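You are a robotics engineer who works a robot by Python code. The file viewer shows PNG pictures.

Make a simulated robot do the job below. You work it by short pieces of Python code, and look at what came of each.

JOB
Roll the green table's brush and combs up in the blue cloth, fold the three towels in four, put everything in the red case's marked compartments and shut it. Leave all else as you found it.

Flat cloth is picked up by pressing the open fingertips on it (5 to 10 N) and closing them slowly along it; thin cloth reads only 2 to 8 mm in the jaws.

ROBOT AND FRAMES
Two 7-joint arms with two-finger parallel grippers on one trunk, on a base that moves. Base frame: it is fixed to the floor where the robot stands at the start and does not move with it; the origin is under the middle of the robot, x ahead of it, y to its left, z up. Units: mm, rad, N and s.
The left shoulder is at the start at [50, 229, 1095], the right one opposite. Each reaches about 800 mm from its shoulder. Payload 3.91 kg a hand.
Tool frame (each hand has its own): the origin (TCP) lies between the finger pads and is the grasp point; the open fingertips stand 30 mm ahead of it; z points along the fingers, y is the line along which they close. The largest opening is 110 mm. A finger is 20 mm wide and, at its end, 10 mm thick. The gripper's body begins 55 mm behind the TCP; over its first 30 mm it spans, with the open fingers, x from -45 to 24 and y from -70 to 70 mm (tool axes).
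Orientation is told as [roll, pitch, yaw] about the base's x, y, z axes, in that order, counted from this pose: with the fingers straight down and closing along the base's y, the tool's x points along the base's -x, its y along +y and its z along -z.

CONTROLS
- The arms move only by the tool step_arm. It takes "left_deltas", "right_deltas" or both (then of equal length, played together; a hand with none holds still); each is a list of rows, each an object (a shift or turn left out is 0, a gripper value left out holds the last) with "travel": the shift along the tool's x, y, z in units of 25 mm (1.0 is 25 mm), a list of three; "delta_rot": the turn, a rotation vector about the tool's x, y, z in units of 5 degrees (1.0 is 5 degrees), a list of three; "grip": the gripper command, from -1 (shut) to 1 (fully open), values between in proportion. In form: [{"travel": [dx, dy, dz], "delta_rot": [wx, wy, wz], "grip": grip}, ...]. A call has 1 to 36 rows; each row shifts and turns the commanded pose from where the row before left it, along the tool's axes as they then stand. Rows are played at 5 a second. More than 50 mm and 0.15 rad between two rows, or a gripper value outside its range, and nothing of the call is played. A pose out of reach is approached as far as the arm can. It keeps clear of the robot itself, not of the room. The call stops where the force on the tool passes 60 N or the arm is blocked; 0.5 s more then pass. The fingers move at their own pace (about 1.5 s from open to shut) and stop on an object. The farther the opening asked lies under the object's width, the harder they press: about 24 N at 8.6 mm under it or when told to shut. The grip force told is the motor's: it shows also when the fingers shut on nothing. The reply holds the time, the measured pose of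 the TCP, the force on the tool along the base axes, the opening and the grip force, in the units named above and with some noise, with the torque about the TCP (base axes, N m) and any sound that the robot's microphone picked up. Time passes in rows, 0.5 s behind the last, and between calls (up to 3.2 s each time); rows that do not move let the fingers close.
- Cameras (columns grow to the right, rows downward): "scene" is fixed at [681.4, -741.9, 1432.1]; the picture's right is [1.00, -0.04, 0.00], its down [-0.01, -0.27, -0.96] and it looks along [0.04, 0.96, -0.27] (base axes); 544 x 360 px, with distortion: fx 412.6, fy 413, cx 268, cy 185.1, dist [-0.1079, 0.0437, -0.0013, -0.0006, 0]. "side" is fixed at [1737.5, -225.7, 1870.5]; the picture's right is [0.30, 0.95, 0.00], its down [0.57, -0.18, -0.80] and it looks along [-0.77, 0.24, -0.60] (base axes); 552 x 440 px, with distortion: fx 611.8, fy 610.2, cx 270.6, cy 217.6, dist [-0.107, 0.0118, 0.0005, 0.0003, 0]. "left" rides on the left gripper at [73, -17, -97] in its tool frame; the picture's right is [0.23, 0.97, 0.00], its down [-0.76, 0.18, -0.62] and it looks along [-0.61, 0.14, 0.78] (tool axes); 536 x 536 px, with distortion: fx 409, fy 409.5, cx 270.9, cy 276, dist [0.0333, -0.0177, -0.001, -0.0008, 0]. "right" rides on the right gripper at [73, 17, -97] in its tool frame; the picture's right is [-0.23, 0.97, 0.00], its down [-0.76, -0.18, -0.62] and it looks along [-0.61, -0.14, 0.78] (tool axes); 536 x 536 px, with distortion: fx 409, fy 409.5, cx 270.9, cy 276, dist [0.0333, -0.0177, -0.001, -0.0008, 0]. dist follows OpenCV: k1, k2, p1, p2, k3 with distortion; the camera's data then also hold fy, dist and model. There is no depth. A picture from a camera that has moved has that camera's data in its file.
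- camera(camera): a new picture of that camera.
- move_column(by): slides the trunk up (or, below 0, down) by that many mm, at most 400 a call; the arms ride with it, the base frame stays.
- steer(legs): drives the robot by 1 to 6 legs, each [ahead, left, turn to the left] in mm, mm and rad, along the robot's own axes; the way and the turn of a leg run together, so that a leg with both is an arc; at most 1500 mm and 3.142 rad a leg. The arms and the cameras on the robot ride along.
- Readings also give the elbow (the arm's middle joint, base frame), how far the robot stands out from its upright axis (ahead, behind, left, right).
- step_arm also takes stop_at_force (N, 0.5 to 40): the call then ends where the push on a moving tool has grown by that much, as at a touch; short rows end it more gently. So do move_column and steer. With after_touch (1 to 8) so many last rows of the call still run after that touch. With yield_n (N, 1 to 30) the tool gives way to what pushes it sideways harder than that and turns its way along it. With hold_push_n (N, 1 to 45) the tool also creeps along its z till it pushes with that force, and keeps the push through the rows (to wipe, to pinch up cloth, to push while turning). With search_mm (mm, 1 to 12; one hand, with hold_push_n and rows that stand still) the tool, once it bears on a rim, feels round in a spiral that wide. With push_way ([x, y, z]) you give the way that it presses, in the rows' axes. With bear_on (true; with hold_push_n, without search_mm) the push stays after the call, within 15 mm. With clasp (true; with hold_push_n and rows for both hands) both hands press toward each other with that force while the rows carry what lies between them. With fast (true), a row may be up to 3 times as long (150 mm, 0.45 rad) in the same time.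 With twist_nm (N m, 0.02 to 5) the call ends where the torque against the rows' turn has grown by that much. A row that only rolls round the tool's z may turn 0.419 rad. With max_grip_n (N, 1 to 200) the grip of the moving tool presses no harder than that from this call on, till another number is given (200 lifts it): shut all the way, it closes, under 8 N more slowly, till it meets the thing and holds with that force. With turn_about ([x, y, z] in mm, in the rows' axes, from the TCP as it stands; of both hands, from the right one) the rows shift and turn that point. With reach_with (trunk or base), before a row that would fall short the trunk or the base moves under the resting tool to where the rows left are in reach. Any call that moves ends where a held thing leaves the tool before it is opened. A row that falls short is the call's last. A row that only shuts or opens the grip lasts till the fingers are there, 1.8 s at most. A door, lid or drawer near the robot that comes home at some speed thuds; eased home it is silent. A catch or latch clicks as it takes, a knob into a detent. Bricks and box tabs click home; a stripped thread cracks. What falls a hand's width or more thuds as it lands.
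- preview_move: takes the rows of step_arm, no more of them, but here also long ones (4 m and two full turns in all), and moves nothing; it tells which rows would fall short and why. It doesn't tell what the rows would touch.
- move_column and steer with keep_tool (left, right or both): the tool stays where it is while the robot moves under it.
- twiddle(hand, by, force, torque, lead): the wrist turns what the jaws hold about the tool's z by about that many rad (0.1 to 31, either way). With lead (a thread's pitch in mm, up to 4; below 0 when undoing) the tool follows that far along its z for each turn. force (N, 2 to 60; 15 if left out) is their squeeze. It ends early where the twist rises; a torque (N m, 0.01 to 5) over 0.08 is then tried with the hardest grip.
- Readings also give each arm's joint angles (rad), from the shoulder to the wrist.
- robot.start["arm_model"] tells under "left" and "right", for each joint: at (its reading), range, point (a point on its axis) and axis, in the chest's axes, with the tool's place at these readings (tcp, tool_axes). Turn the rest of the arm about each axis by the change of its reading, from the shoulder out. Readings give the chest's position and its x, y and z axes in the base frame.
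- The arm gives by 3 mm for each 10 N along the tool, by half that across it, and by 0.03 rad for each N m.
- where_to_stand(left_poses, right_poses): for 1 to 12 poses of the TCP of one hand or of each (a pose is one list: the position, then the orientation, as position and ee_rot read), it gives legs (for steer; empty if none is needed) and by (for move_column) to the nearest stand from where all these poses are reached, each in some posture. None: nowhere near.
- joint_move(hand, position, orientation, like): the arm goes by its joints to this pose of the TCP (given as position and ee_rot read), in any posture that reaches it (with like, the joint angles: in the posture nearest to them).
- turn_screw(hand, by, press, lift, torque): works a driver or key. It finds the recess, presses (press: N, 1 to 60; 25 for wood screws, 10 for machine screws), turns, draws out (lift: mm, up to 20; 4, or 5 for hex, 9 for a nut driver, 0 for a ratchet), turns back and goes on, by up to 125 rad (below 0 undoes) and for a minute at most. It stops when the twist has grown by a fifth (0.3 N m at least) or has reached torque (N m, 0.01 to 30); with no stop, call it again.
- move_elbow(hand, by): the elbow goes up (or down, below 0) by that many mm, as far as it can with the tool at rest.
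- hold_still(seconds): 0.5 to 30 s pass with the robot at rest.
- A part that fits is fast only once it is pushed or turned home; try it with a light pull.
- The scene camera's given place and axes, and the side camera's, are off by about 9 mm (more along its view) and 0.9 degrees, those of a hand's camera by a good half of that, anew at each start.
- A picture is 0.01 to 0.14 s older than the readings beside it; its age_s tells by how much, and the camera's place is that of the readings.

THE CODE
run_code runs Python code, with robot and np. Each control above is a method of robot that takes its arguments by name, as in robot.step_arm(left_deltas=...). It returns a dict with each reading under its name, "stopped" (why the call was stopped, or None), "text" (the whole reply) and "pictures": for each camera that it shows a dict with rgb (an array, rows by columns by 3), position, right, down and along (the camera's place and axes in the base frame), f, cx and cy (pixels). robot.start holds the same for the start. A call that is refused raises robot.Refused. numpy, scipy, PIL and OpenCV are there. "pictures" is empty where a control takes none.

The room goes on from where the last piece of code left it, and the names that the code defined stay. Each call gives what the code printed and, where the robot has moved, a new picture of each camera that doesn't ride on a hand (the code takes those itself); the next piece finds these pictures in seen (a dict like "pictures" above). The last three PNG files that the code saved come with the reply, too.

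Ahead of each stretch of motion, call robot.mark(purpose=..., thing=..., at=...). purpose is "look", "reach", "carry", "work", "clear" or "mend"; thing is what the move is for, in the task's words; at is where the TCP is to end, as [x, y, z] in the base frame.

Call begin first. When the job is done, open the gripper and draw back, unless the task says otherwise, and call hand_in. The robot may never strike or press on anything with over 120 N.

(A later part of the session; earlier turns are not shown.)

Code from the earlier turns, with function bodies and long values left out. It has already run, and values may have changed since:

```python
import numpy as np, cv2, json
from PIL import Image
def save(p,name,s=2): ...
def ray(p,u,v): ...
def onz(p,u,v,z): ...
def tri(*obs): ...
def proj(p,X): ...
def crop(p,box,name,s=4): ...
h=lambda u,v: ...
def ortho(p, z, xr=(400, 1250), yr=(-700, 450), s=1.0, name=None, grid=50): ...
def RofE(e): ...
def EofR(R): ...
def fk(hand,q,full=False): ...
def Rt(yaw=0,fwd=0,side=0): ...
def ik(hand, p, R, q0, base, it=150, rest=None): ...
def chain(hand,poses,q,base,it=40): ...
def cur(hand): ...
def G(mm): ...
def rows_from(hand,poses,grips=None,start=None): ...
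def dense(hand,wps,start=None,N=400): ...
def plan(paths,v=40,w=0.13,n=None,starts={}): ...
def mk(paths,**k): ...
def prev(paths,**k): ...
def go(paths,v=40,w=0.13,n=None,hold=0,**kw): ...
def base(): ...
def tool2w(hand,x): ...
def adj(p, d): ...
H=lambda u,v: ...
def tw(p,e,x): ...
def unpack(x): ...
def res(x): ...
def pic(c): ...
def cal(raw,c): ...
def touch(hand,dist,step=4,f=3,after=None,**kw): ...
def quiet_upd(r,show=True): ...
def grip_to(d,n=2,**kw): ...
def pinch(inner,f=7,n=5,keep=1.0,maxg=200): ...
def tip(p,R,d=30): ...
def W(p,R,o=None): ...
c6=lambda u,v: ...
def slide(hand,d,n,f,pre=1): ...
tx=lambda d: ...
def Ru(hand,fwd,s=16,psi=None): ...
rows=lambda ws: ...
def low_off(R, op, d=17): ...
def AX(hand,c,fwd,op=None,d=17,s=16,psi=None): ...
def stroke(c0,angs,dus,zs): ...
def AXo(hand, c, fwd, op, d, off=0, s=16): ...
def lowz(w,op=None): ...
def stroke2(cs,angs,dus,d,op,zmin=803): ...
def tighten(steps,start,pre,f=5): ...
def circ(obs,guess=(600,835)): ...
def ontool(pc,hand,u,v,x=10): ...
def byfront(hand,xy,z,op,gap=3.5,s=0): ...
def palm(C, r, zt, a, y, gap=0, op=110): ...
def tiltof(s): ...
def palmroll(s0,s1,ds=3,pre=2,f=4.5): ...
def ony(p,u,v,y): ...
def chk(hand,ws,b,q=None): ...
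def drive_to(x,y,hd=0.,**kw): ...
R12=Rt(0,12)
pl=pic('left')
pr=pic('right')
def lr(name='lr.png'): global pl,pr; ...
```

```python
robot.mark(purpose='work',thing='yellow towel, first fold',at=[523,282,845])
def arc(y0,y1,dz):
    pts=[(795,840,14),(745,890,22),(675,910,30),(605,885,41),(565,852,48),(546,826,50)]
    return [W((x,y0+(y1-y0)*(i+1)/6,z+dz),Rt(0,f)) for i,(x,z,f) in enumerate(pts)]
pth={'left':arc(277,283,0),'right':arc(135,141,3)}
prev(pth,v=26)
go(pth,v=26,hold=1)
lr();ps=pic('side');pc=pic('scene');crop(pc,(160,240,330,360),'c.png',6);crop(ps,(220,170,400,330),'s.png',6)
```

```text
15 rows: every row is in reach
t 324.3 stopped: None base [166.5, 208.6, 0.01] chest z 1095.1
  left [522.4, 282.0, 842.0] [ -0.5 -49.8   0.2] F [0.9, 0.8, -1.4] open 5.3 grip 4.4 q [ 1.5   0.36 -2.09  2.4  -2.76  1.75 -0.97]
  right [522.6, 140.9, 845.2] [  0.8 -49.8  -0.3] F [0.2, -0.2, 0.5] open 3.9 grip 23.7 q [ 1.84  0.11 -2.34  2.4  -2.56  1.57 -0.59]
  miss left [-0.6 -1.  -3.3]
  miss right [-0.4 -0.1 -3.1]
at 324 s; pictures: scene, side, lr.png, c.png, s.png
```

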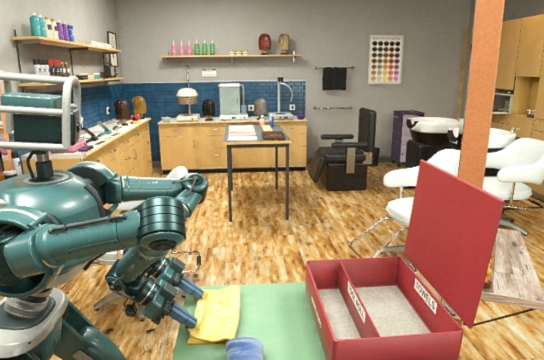

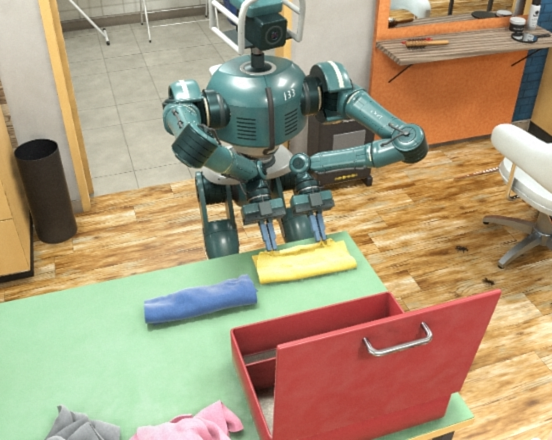

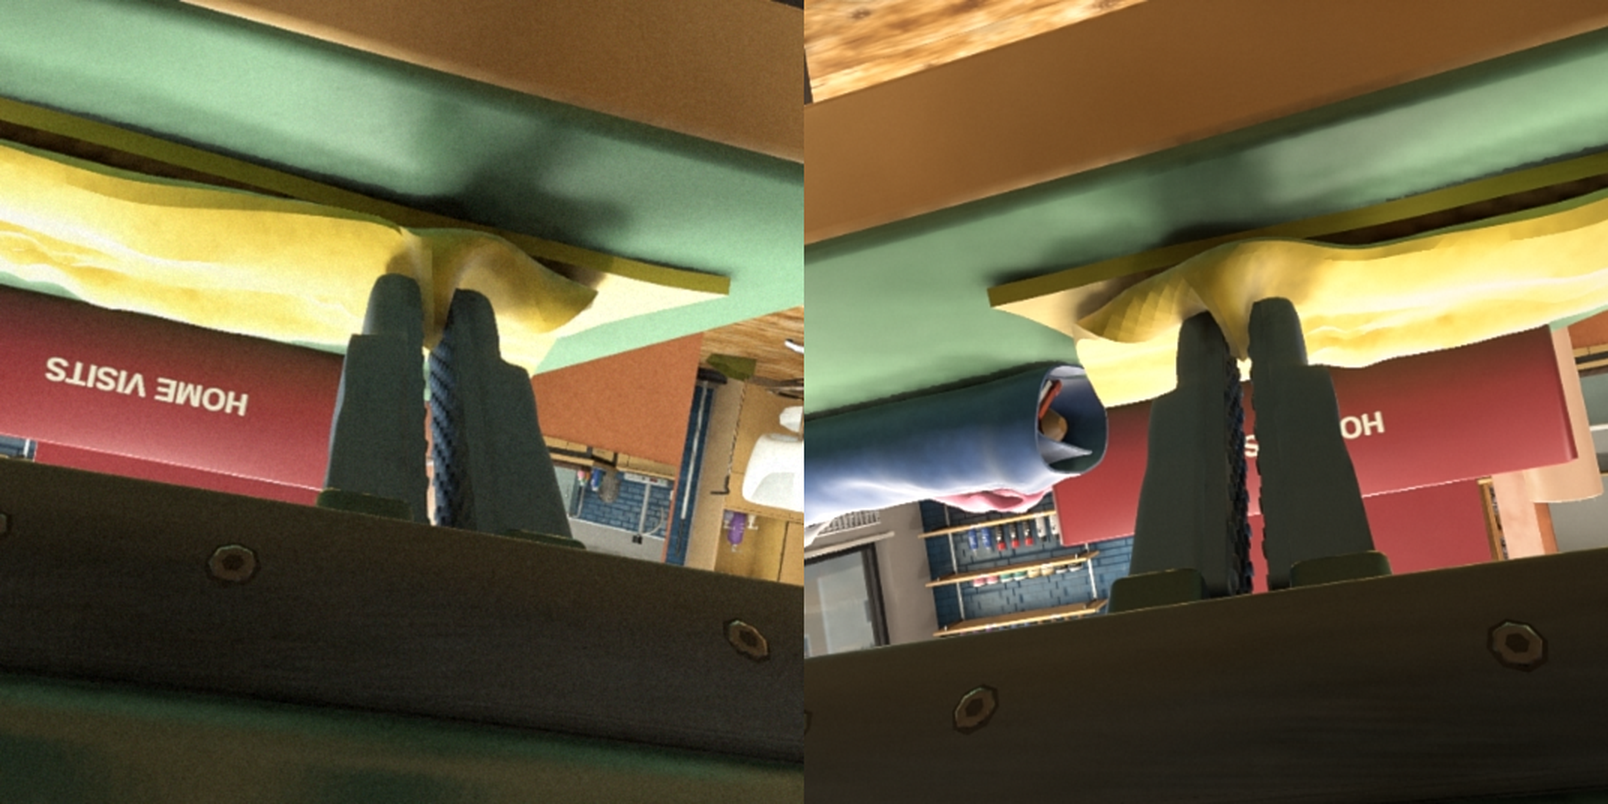

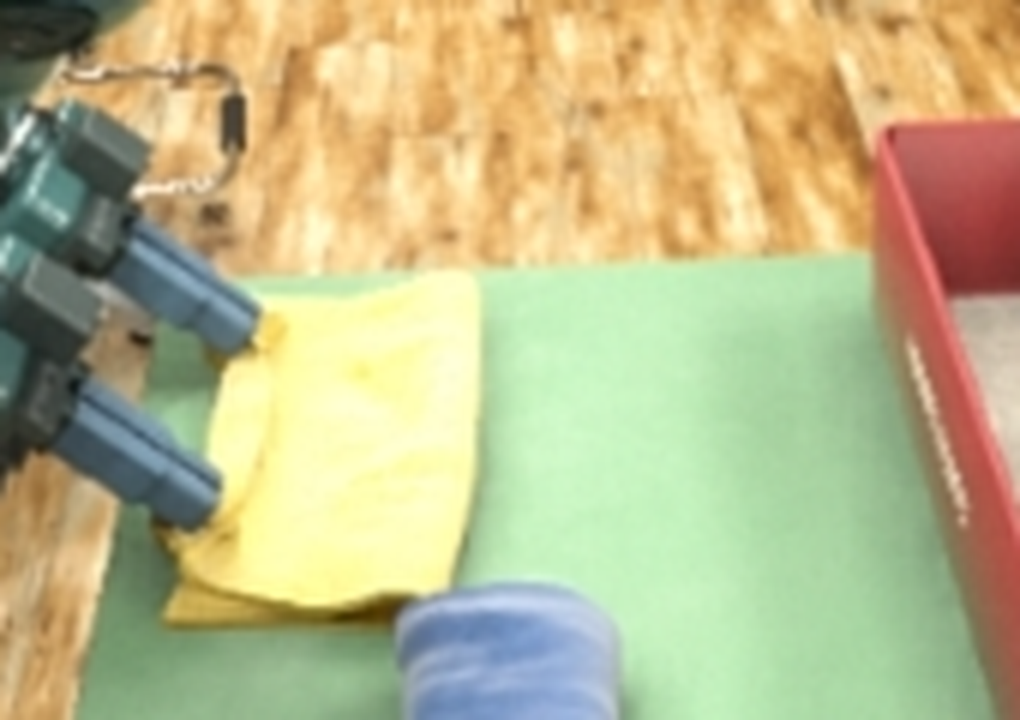

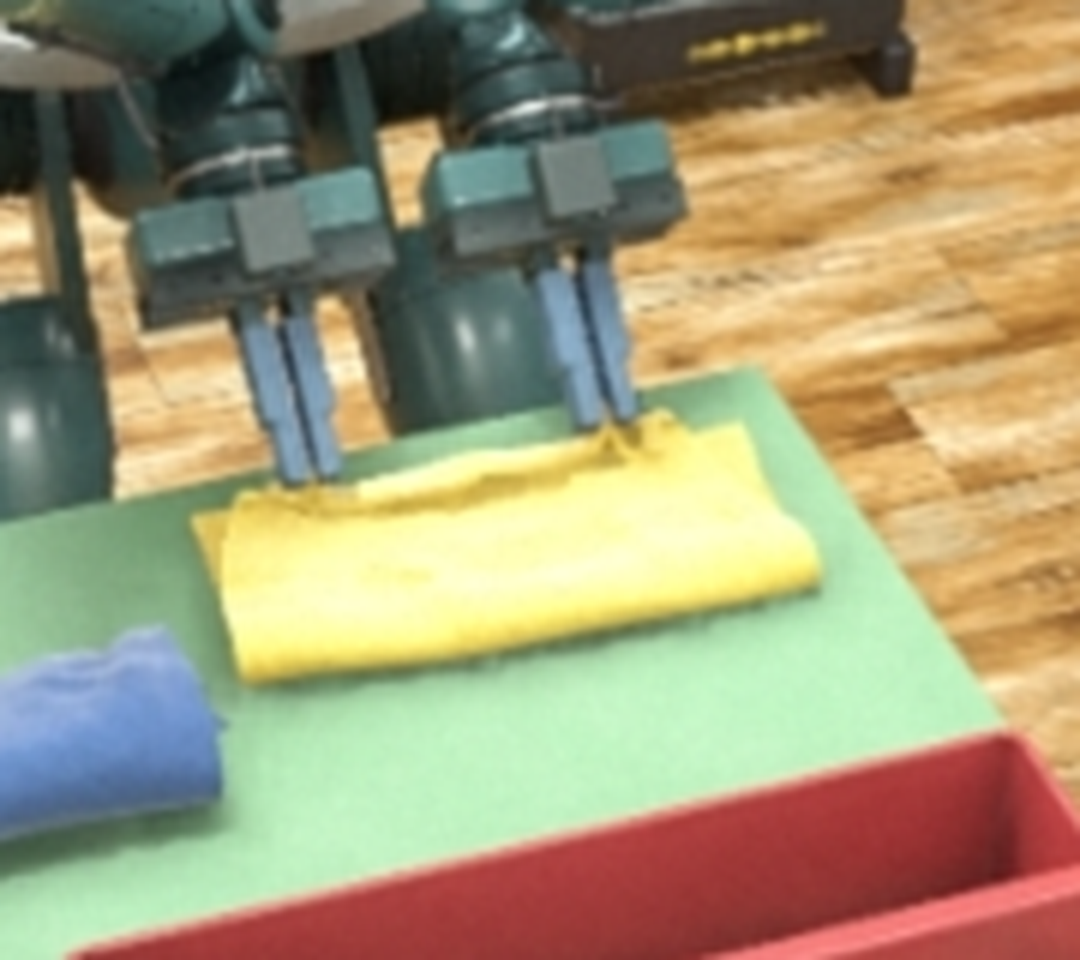

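```python
ortho(pc,815,(480,720),(30,400),3,'o1.png')
ortho(ps,815,(480,720),(30,400),3,'o2.png')
for u,v in [(210,440),(222,375),(205,345)]: print(onz(pc,160+u/6-.5,240+v/6-.5,813).round())
print(onz(pc,160+165/6-.5,240+625/6-.5,801).round())
```

```text
[537. 199. 813.]
[536. 252. 813.]
[525. 279. 813.]
[531.  85. 801.]
at 324 s; pictures: o1.png, o2.png
```

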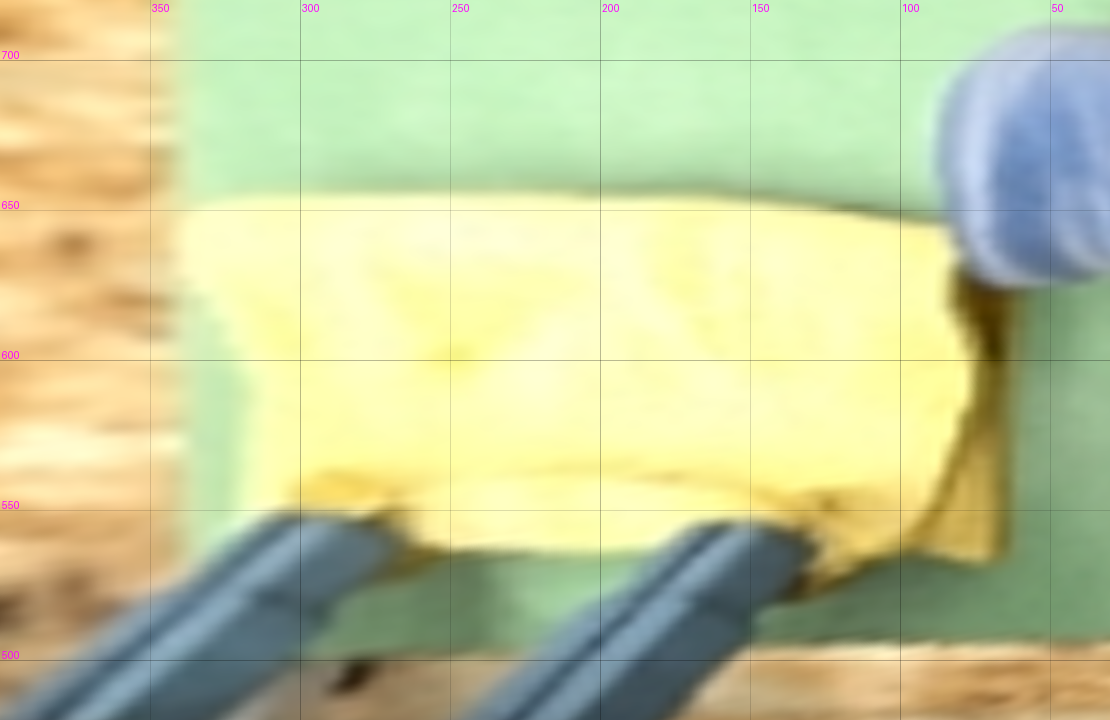

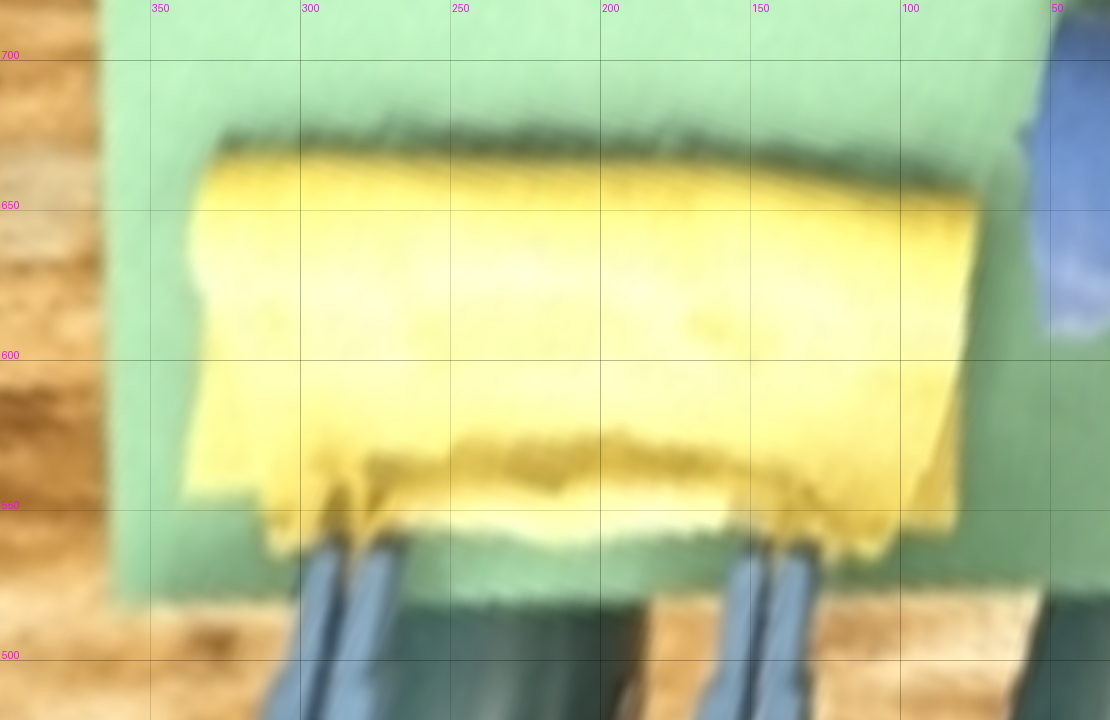

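```python
R50=Rt(0,50)
go({'left':[W((545,285,817),R50,14),W((544,293,816),R50,28),W((543,303,816),R50,46)],'right':[W((545,138,820),R50,14),W((544,131,819),R50,26),W((543,123,819),R50,42)]},n=6,hold=1)
lr()
```

```text
t 326.0 stopped: None base [166.5, 208.6, 0.01] chest z 1095.1
  left [520.4, 302.7, 834.9] [  0.2 -49.9   0.1] F [0.7, 0.4, -1.2] open 46.2 grip 0.1 q [ 1.51  0.42 -2.15  2.43 -2.82  1.73 -0.96]
  right [520.0, 123.5, 839.2] [ -0.6 -50.    0.5] F [0.5, 1.0, 1.4] open 41.4 grip 0.0 q [ 1.83  0.13 -2.39  2.43 -2.61  1.58 -0.57]
  miss left [ 0.4 -0.3 -0.4]
  miss right [-0.   0.5  0.9]
at 326 s; pictures: scene, side, lr.png
```

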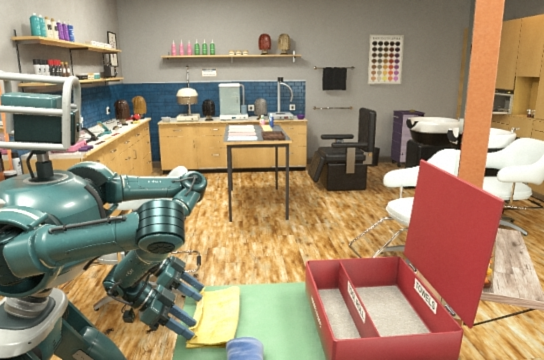

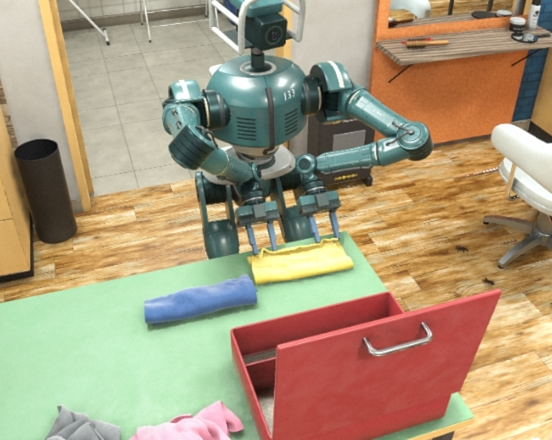

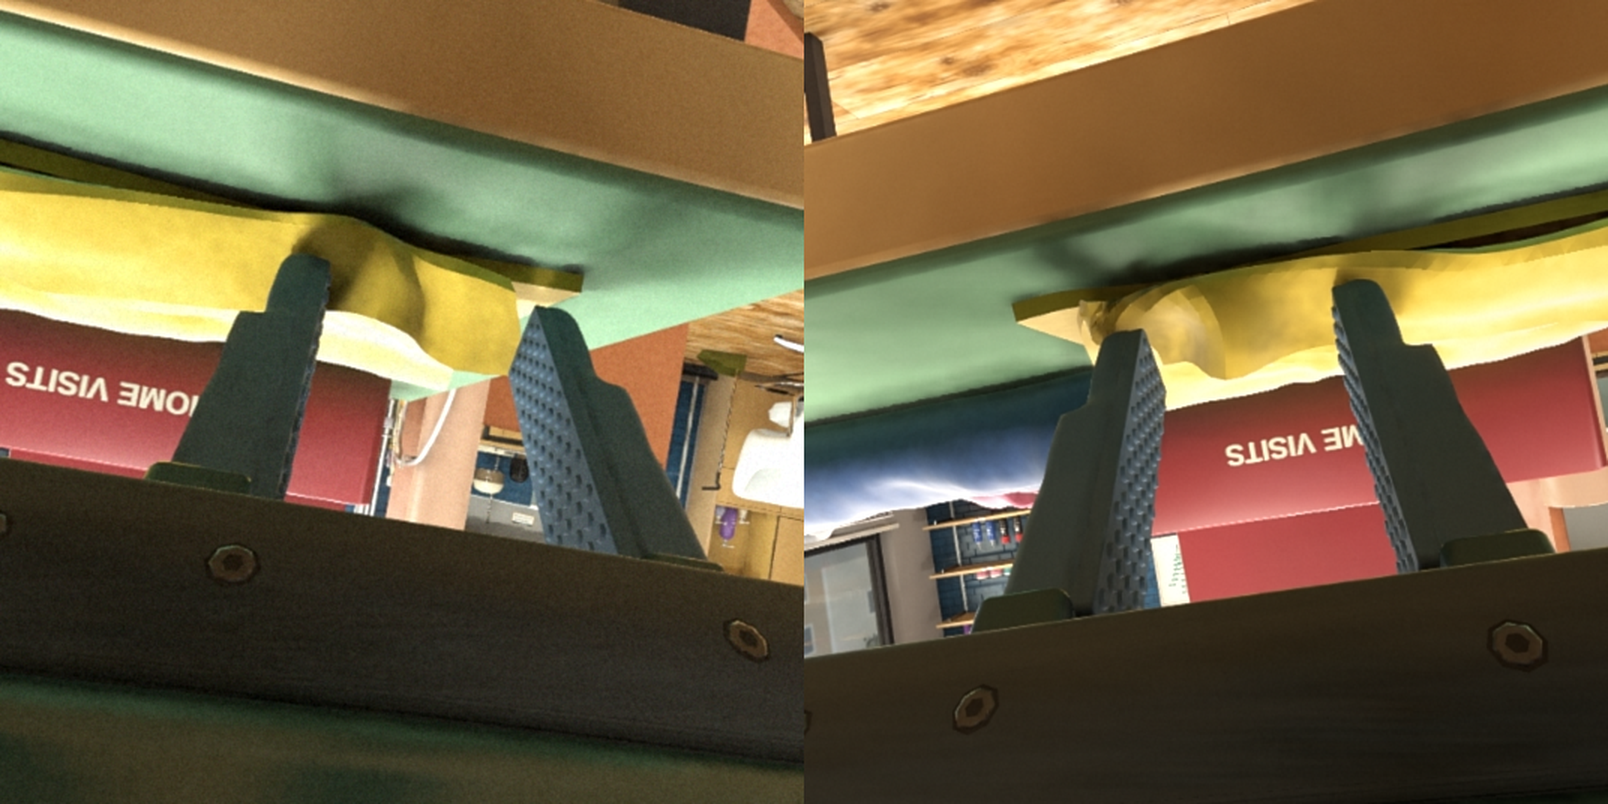

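```python
ps=pic('side');pc=pic('scene');crop(pc,(170,270,260,360),'c.png',10);crop(ps,(235,220,365,300),'s.png',9)
save(pl,'l.png',2)
```

```text
at 326 s; pictures: c.png, s.png, l.png
```

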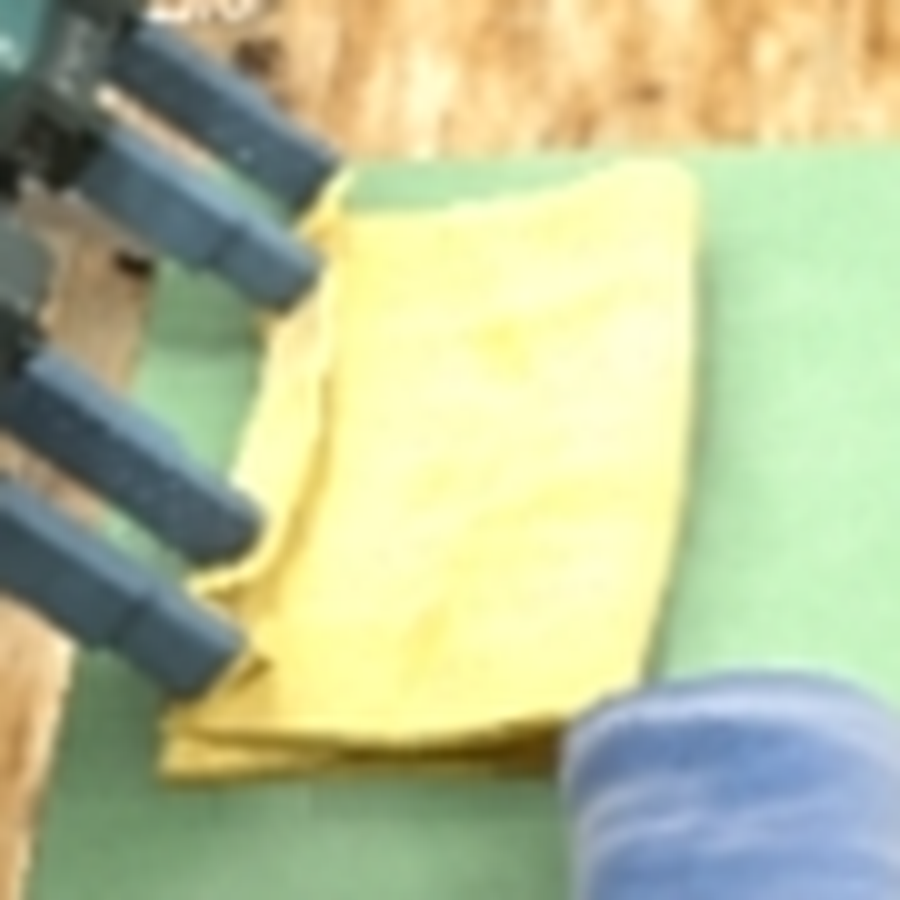

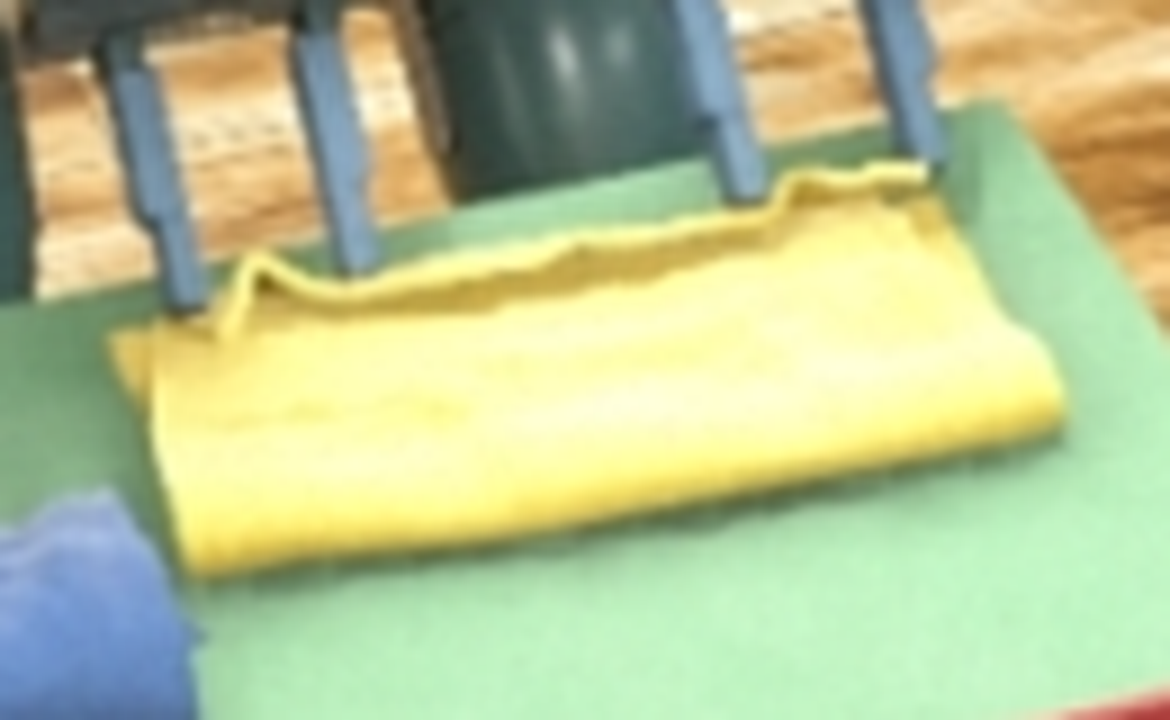

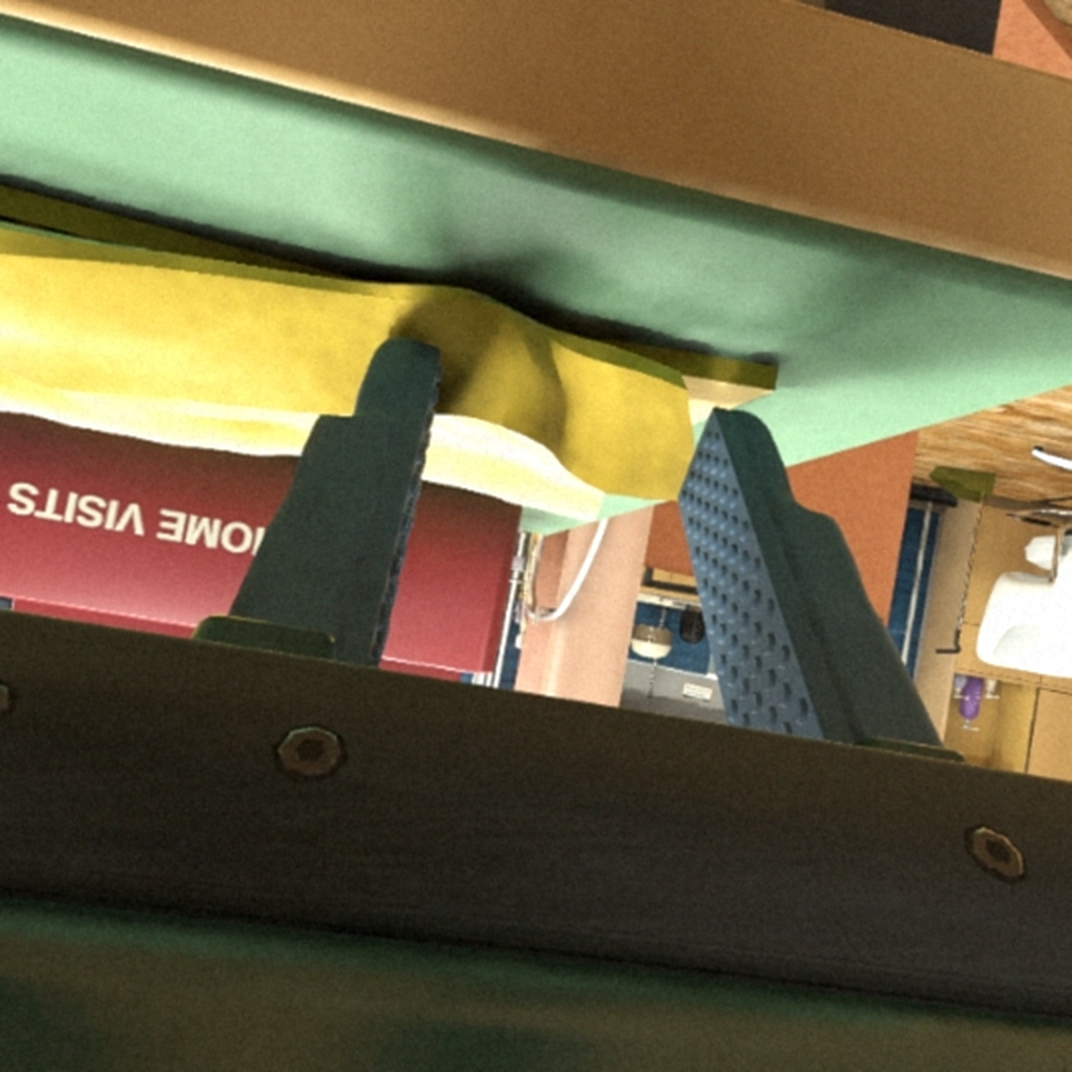

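```python
robot.mark(purpose='clear',thing='yellow towel',at=[508,303,885])
go({'left':[W((528,303,835),Rt(0,45),46),W((520,300,858),Rt(0,35),46)],'right':[W((528,123,838),Rt(0,45),42),W((520,128,861),Rt(0,35),46)]},hold=2)
lr();ps=pic('side');pc=pic('scene');crop(pc,(170,270,260,360),'c.png',10);crop(ps,(235,220,365,300),'s.png',9)
```

```text
t 327.3 stopped: None base [166.5, 208.6, 0.01] chest z 1095.1
  left [502.4, 299.8, 882.9] [  0.2 -35.   -0.4] F [0.6, 0.9, -1.1] open 46.2 grip 0.1 q [ 1.63  0.51 -1.88  2.5  -2.32  1.63 -1.11]
  right [502.8, 127.7, 885.6] [  0.3 -34.9  -0.2] F [0.1, -0.5, -0.3] open 45.4 grip 0.1 q [ 2.02  0.3  -2.18  2.48 -2.2   1.32 -0.82]
  extra {'left_mean force': [0.41, 0.81, -1.12], 'right_mean force': [-0.09, -0.62, -0.33]}
  miss left [-0.4 -0.2  0.3]
  miss right [ 0.  -0.3  0. ]
at 327 s; pictures: scene, side, lr.png, c.png, s.png
```

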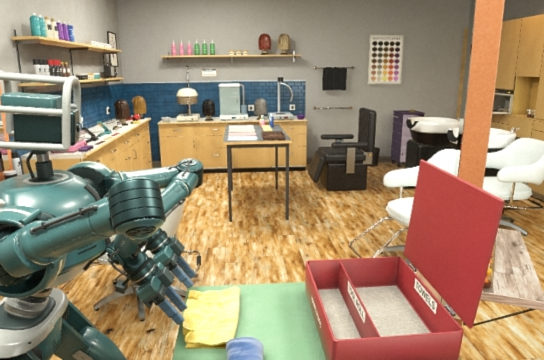

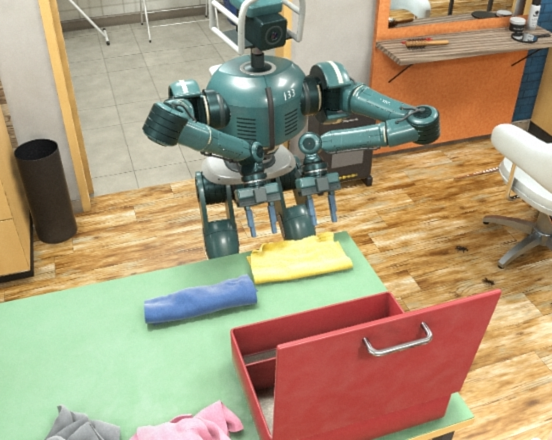

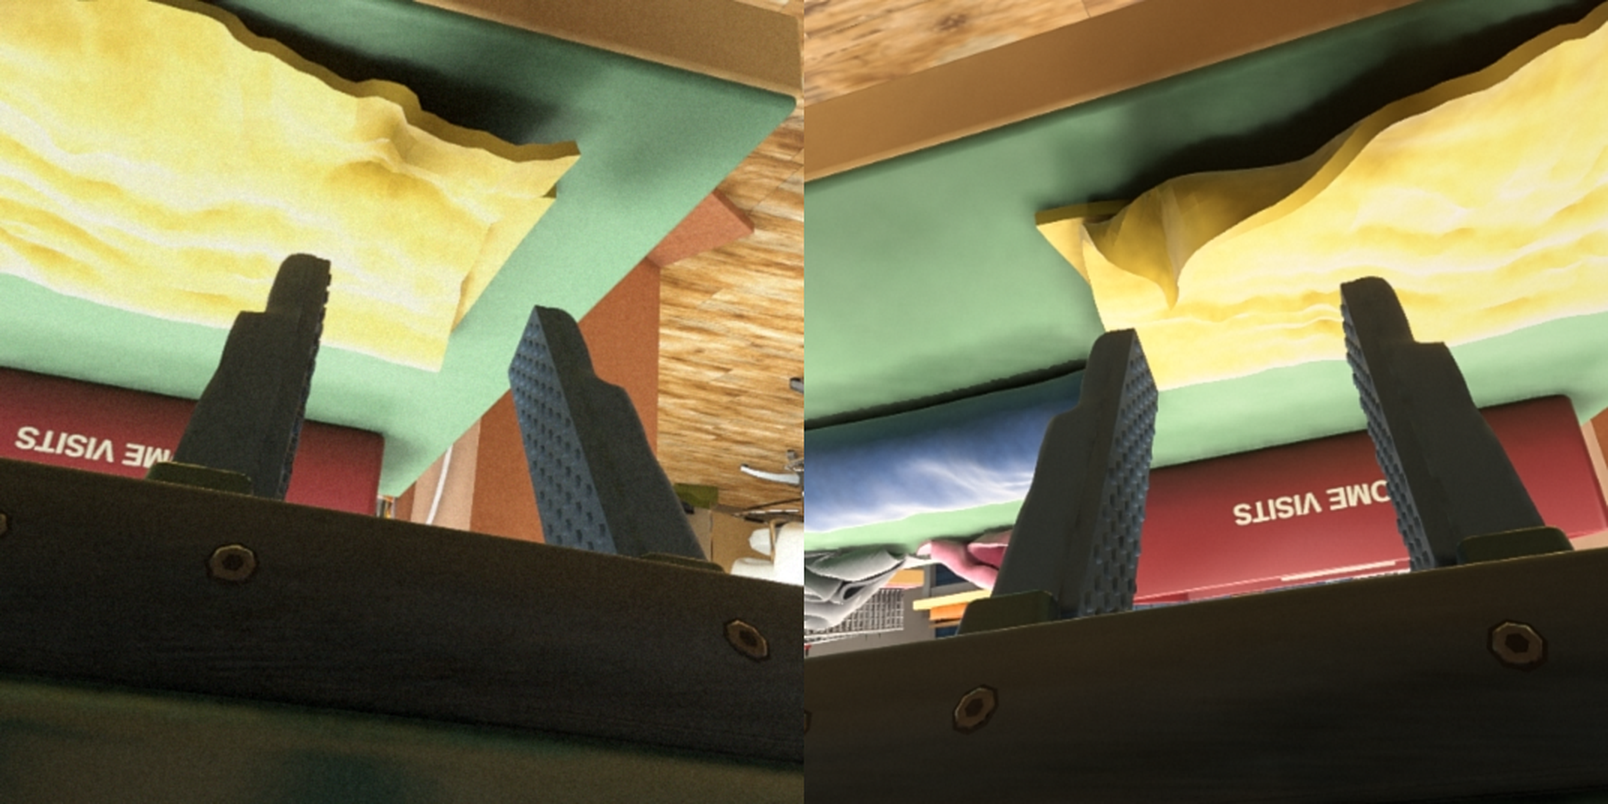

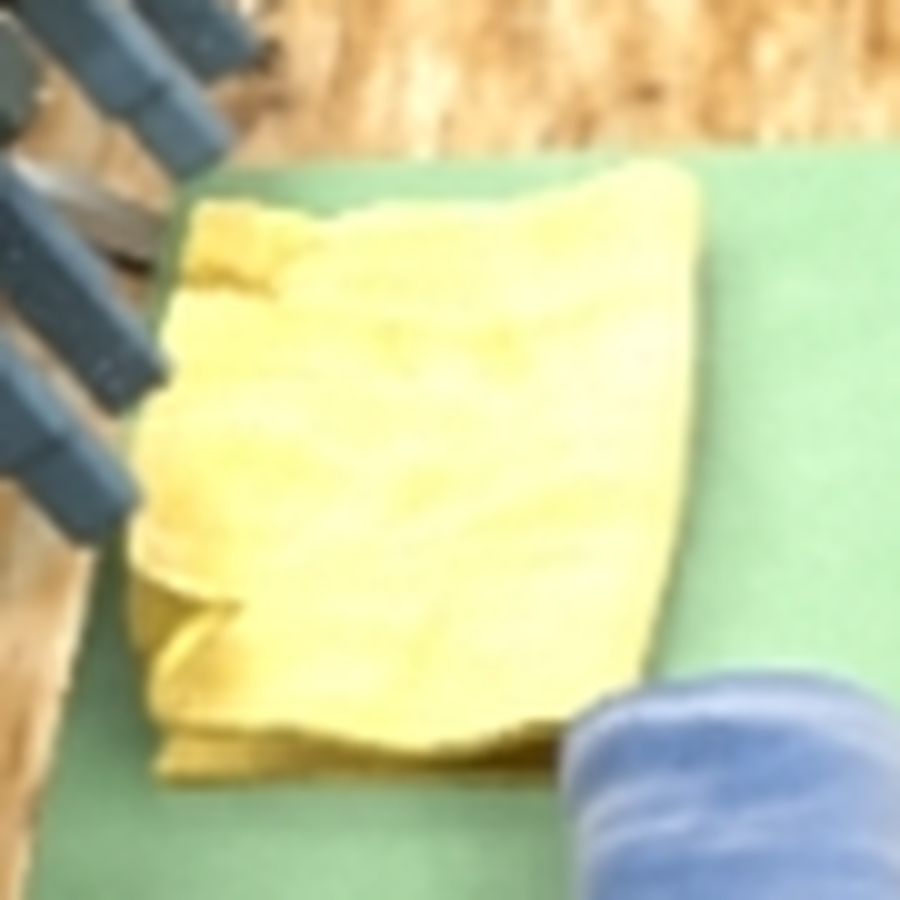

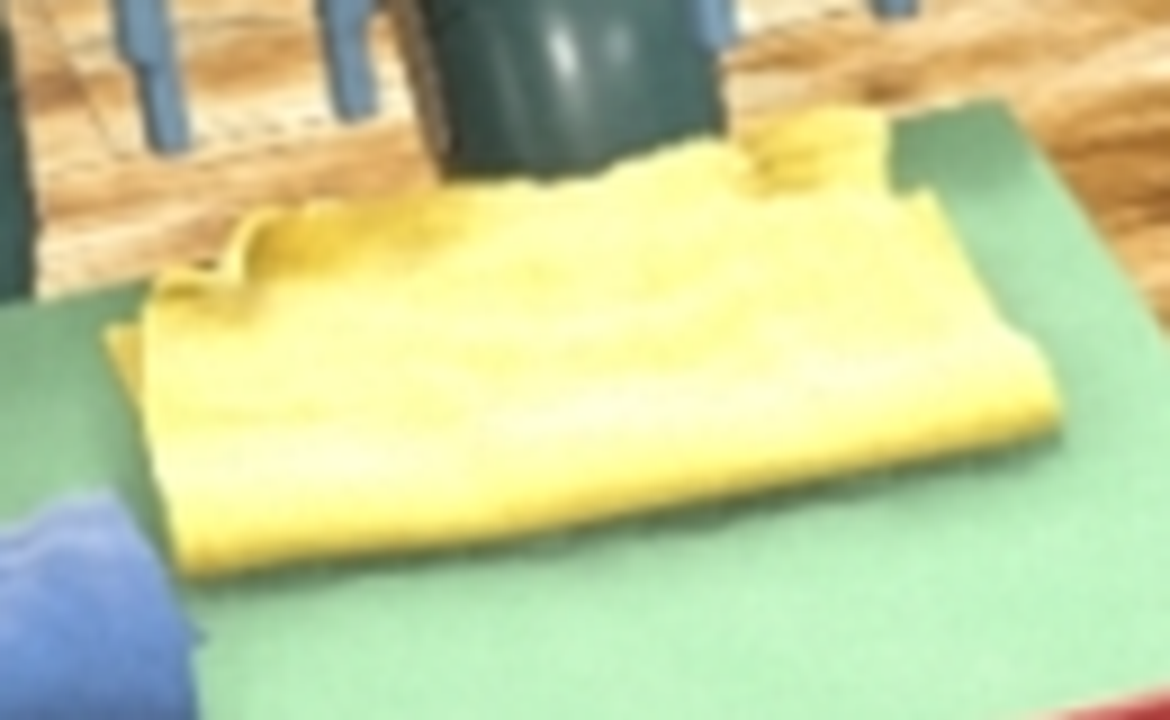

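```python
ortho(pc,808,(480,720),(30,400),3,'o1.png')
def q15(u,v,right=False): return ((u-(804 if right else 0))/1.5-.17,v/1.5-.17)
def s9(u,v): return (235+u/9-.45,220+v/9-.45)
def c10(u,v): return (170+u/10-.45,270+v/10-.45)
print('top corner L',tri((pl,*q15(579,155)),(ps,*s9(888,118)),(pc,*c10(197,203))))
print('low corner L',tri((pl,*q15(555,197)),(ps,*s9(930,188))))
print('low corner R',tri((pr,*q15(1037,222,1)),(ps,*s9(105,330)),(pc,*c10(158,770))))
print('crease tip R',tri((pr,*q15(1173,306,1)),(ps,*s9(228,285)),(pc,*c10(240,605))))
print('top corner R',tri((pr,*q15(1087,232,1)),(ps,*s9(158,280)),(pc,*c10(155,690))))
for u,v in [(215,15),(300,70),(500,158)]: print(onz(pl,*q15(u,v),812).round())
for u,v in [(1400,122),(1500,75),(1590,25)]: print(onz(pr,*q15(u,v,1),812).round())
save(pr,'r.png',2)
```

```text
top corner L (array([508.9, 329.2, 809.2]), [3.3, 1.6, 2.9])
low corner L (array([537.8, 333.8, 801.9]), [2.2, 2.2])
low corner R (array([530.6,  72.3, 804.9]), [3.1, 0.9, 2.5])
crease tip R (array([548.5, 104.9, 829.2]), [4.2, 0.9, 3.8])
top corner R (array([527. ,  89.2, 815.6]), [1.9, 0.9, 2.1])
[498. 244. 812.]
[506. 262. 812.]
[517. 313. 812.]
[522. 175. 812.]
[515. 196. 812.]
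[507. 213. 812.]
at 327 s; pictures: o1.png, r.png
```

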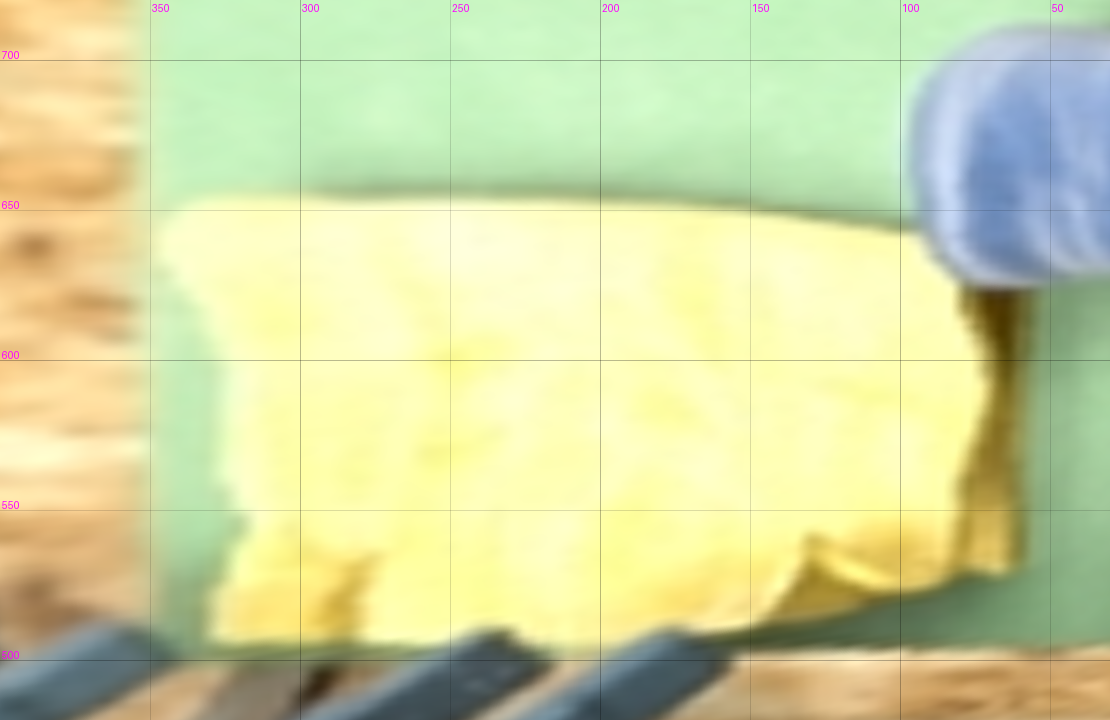

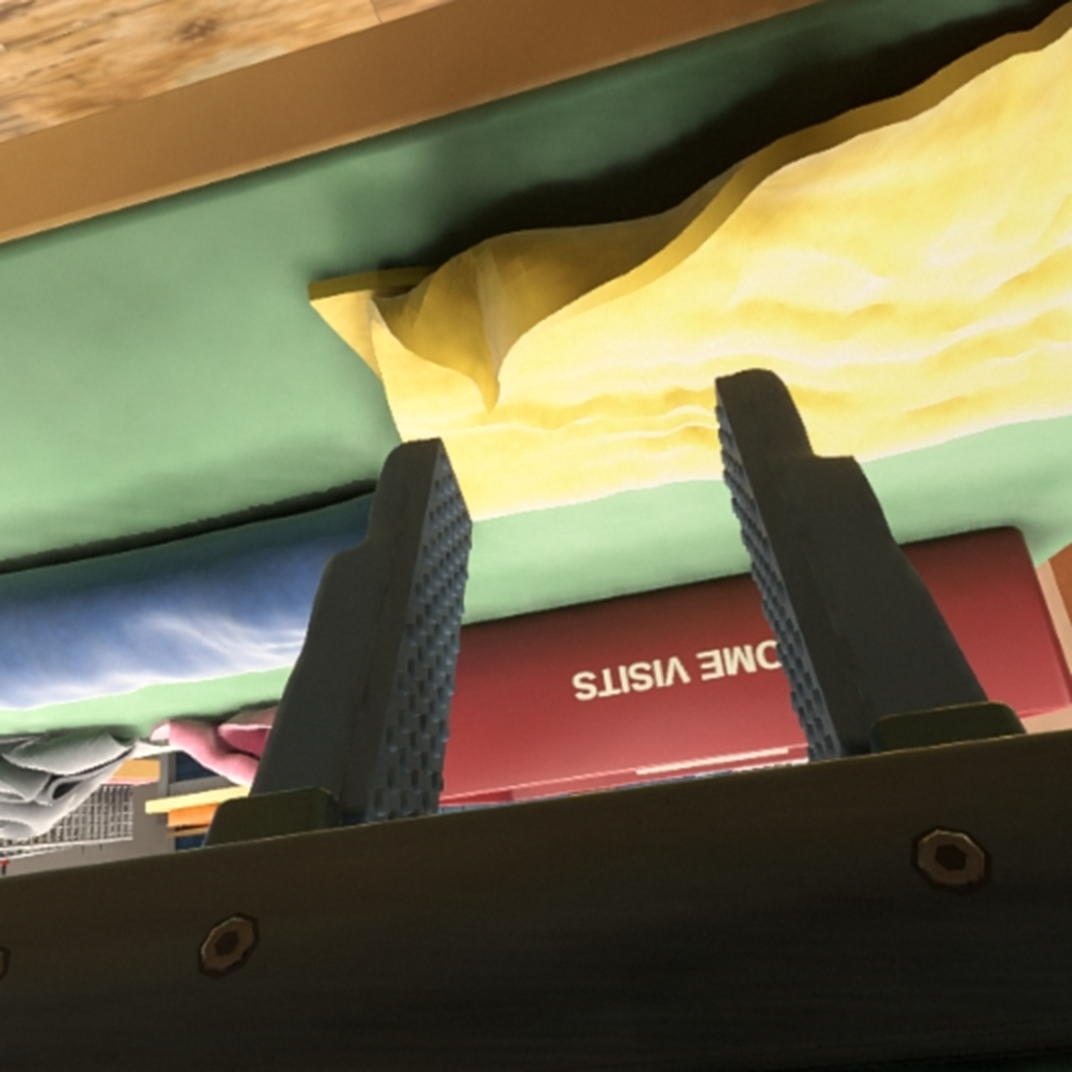

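```python
robot.mark(purpose='mend',thing='yellow towel, curled corner and overhang',at=[506,105,841])
R30=Rt(0,30)
pth={'right':[W((565,108,852),R30,14),W((577,105,824),R30,14),W((548,104,819),R30,14),W((523,102,816),R30,18)],
     'left':[W((521,296,850),R30,70),W((521,290,835),R30,70),W((521,285,822),R30,70),W((521,282,812),R30,70)]}
prev(pth,v=20)
go(pth,v=20,hold=1)
lr();ps=pic('side');pc=pic('scene');crop(pc,(170,270,260,360),'c.png',10);crop(ps,(235,220,365,300),'s.png',9)
```

```text
8 rows: every row is in reach
t 329.4 stopped: None base [166.5, 208.6, 0.01] chest z 1096.1
  left [506.2, 282.5, 837.6] [  0.  -30.1   0.2] F [0.5, 0.7, -0.7] open 70.3 grip 0.2 q [ 1.53  0.45 -1.93  2.37 -2.36  1.55 -1.12]
  right [507.7, 101.5, 842.1] [  0.  -30.2  -0.1] F [0.0, -0.4, -0.2] open 18.5 grip 0.0 q [ 1.88  0.43 -2.26  2.45 -2.33  1.28 -0.93]
  miss right [-0.3 -0.5  0.1]
  miss left [ 0.2  0.5 -0.4]
at 329 s; pictures: scene, side, lr.png, c.png, s.png
```

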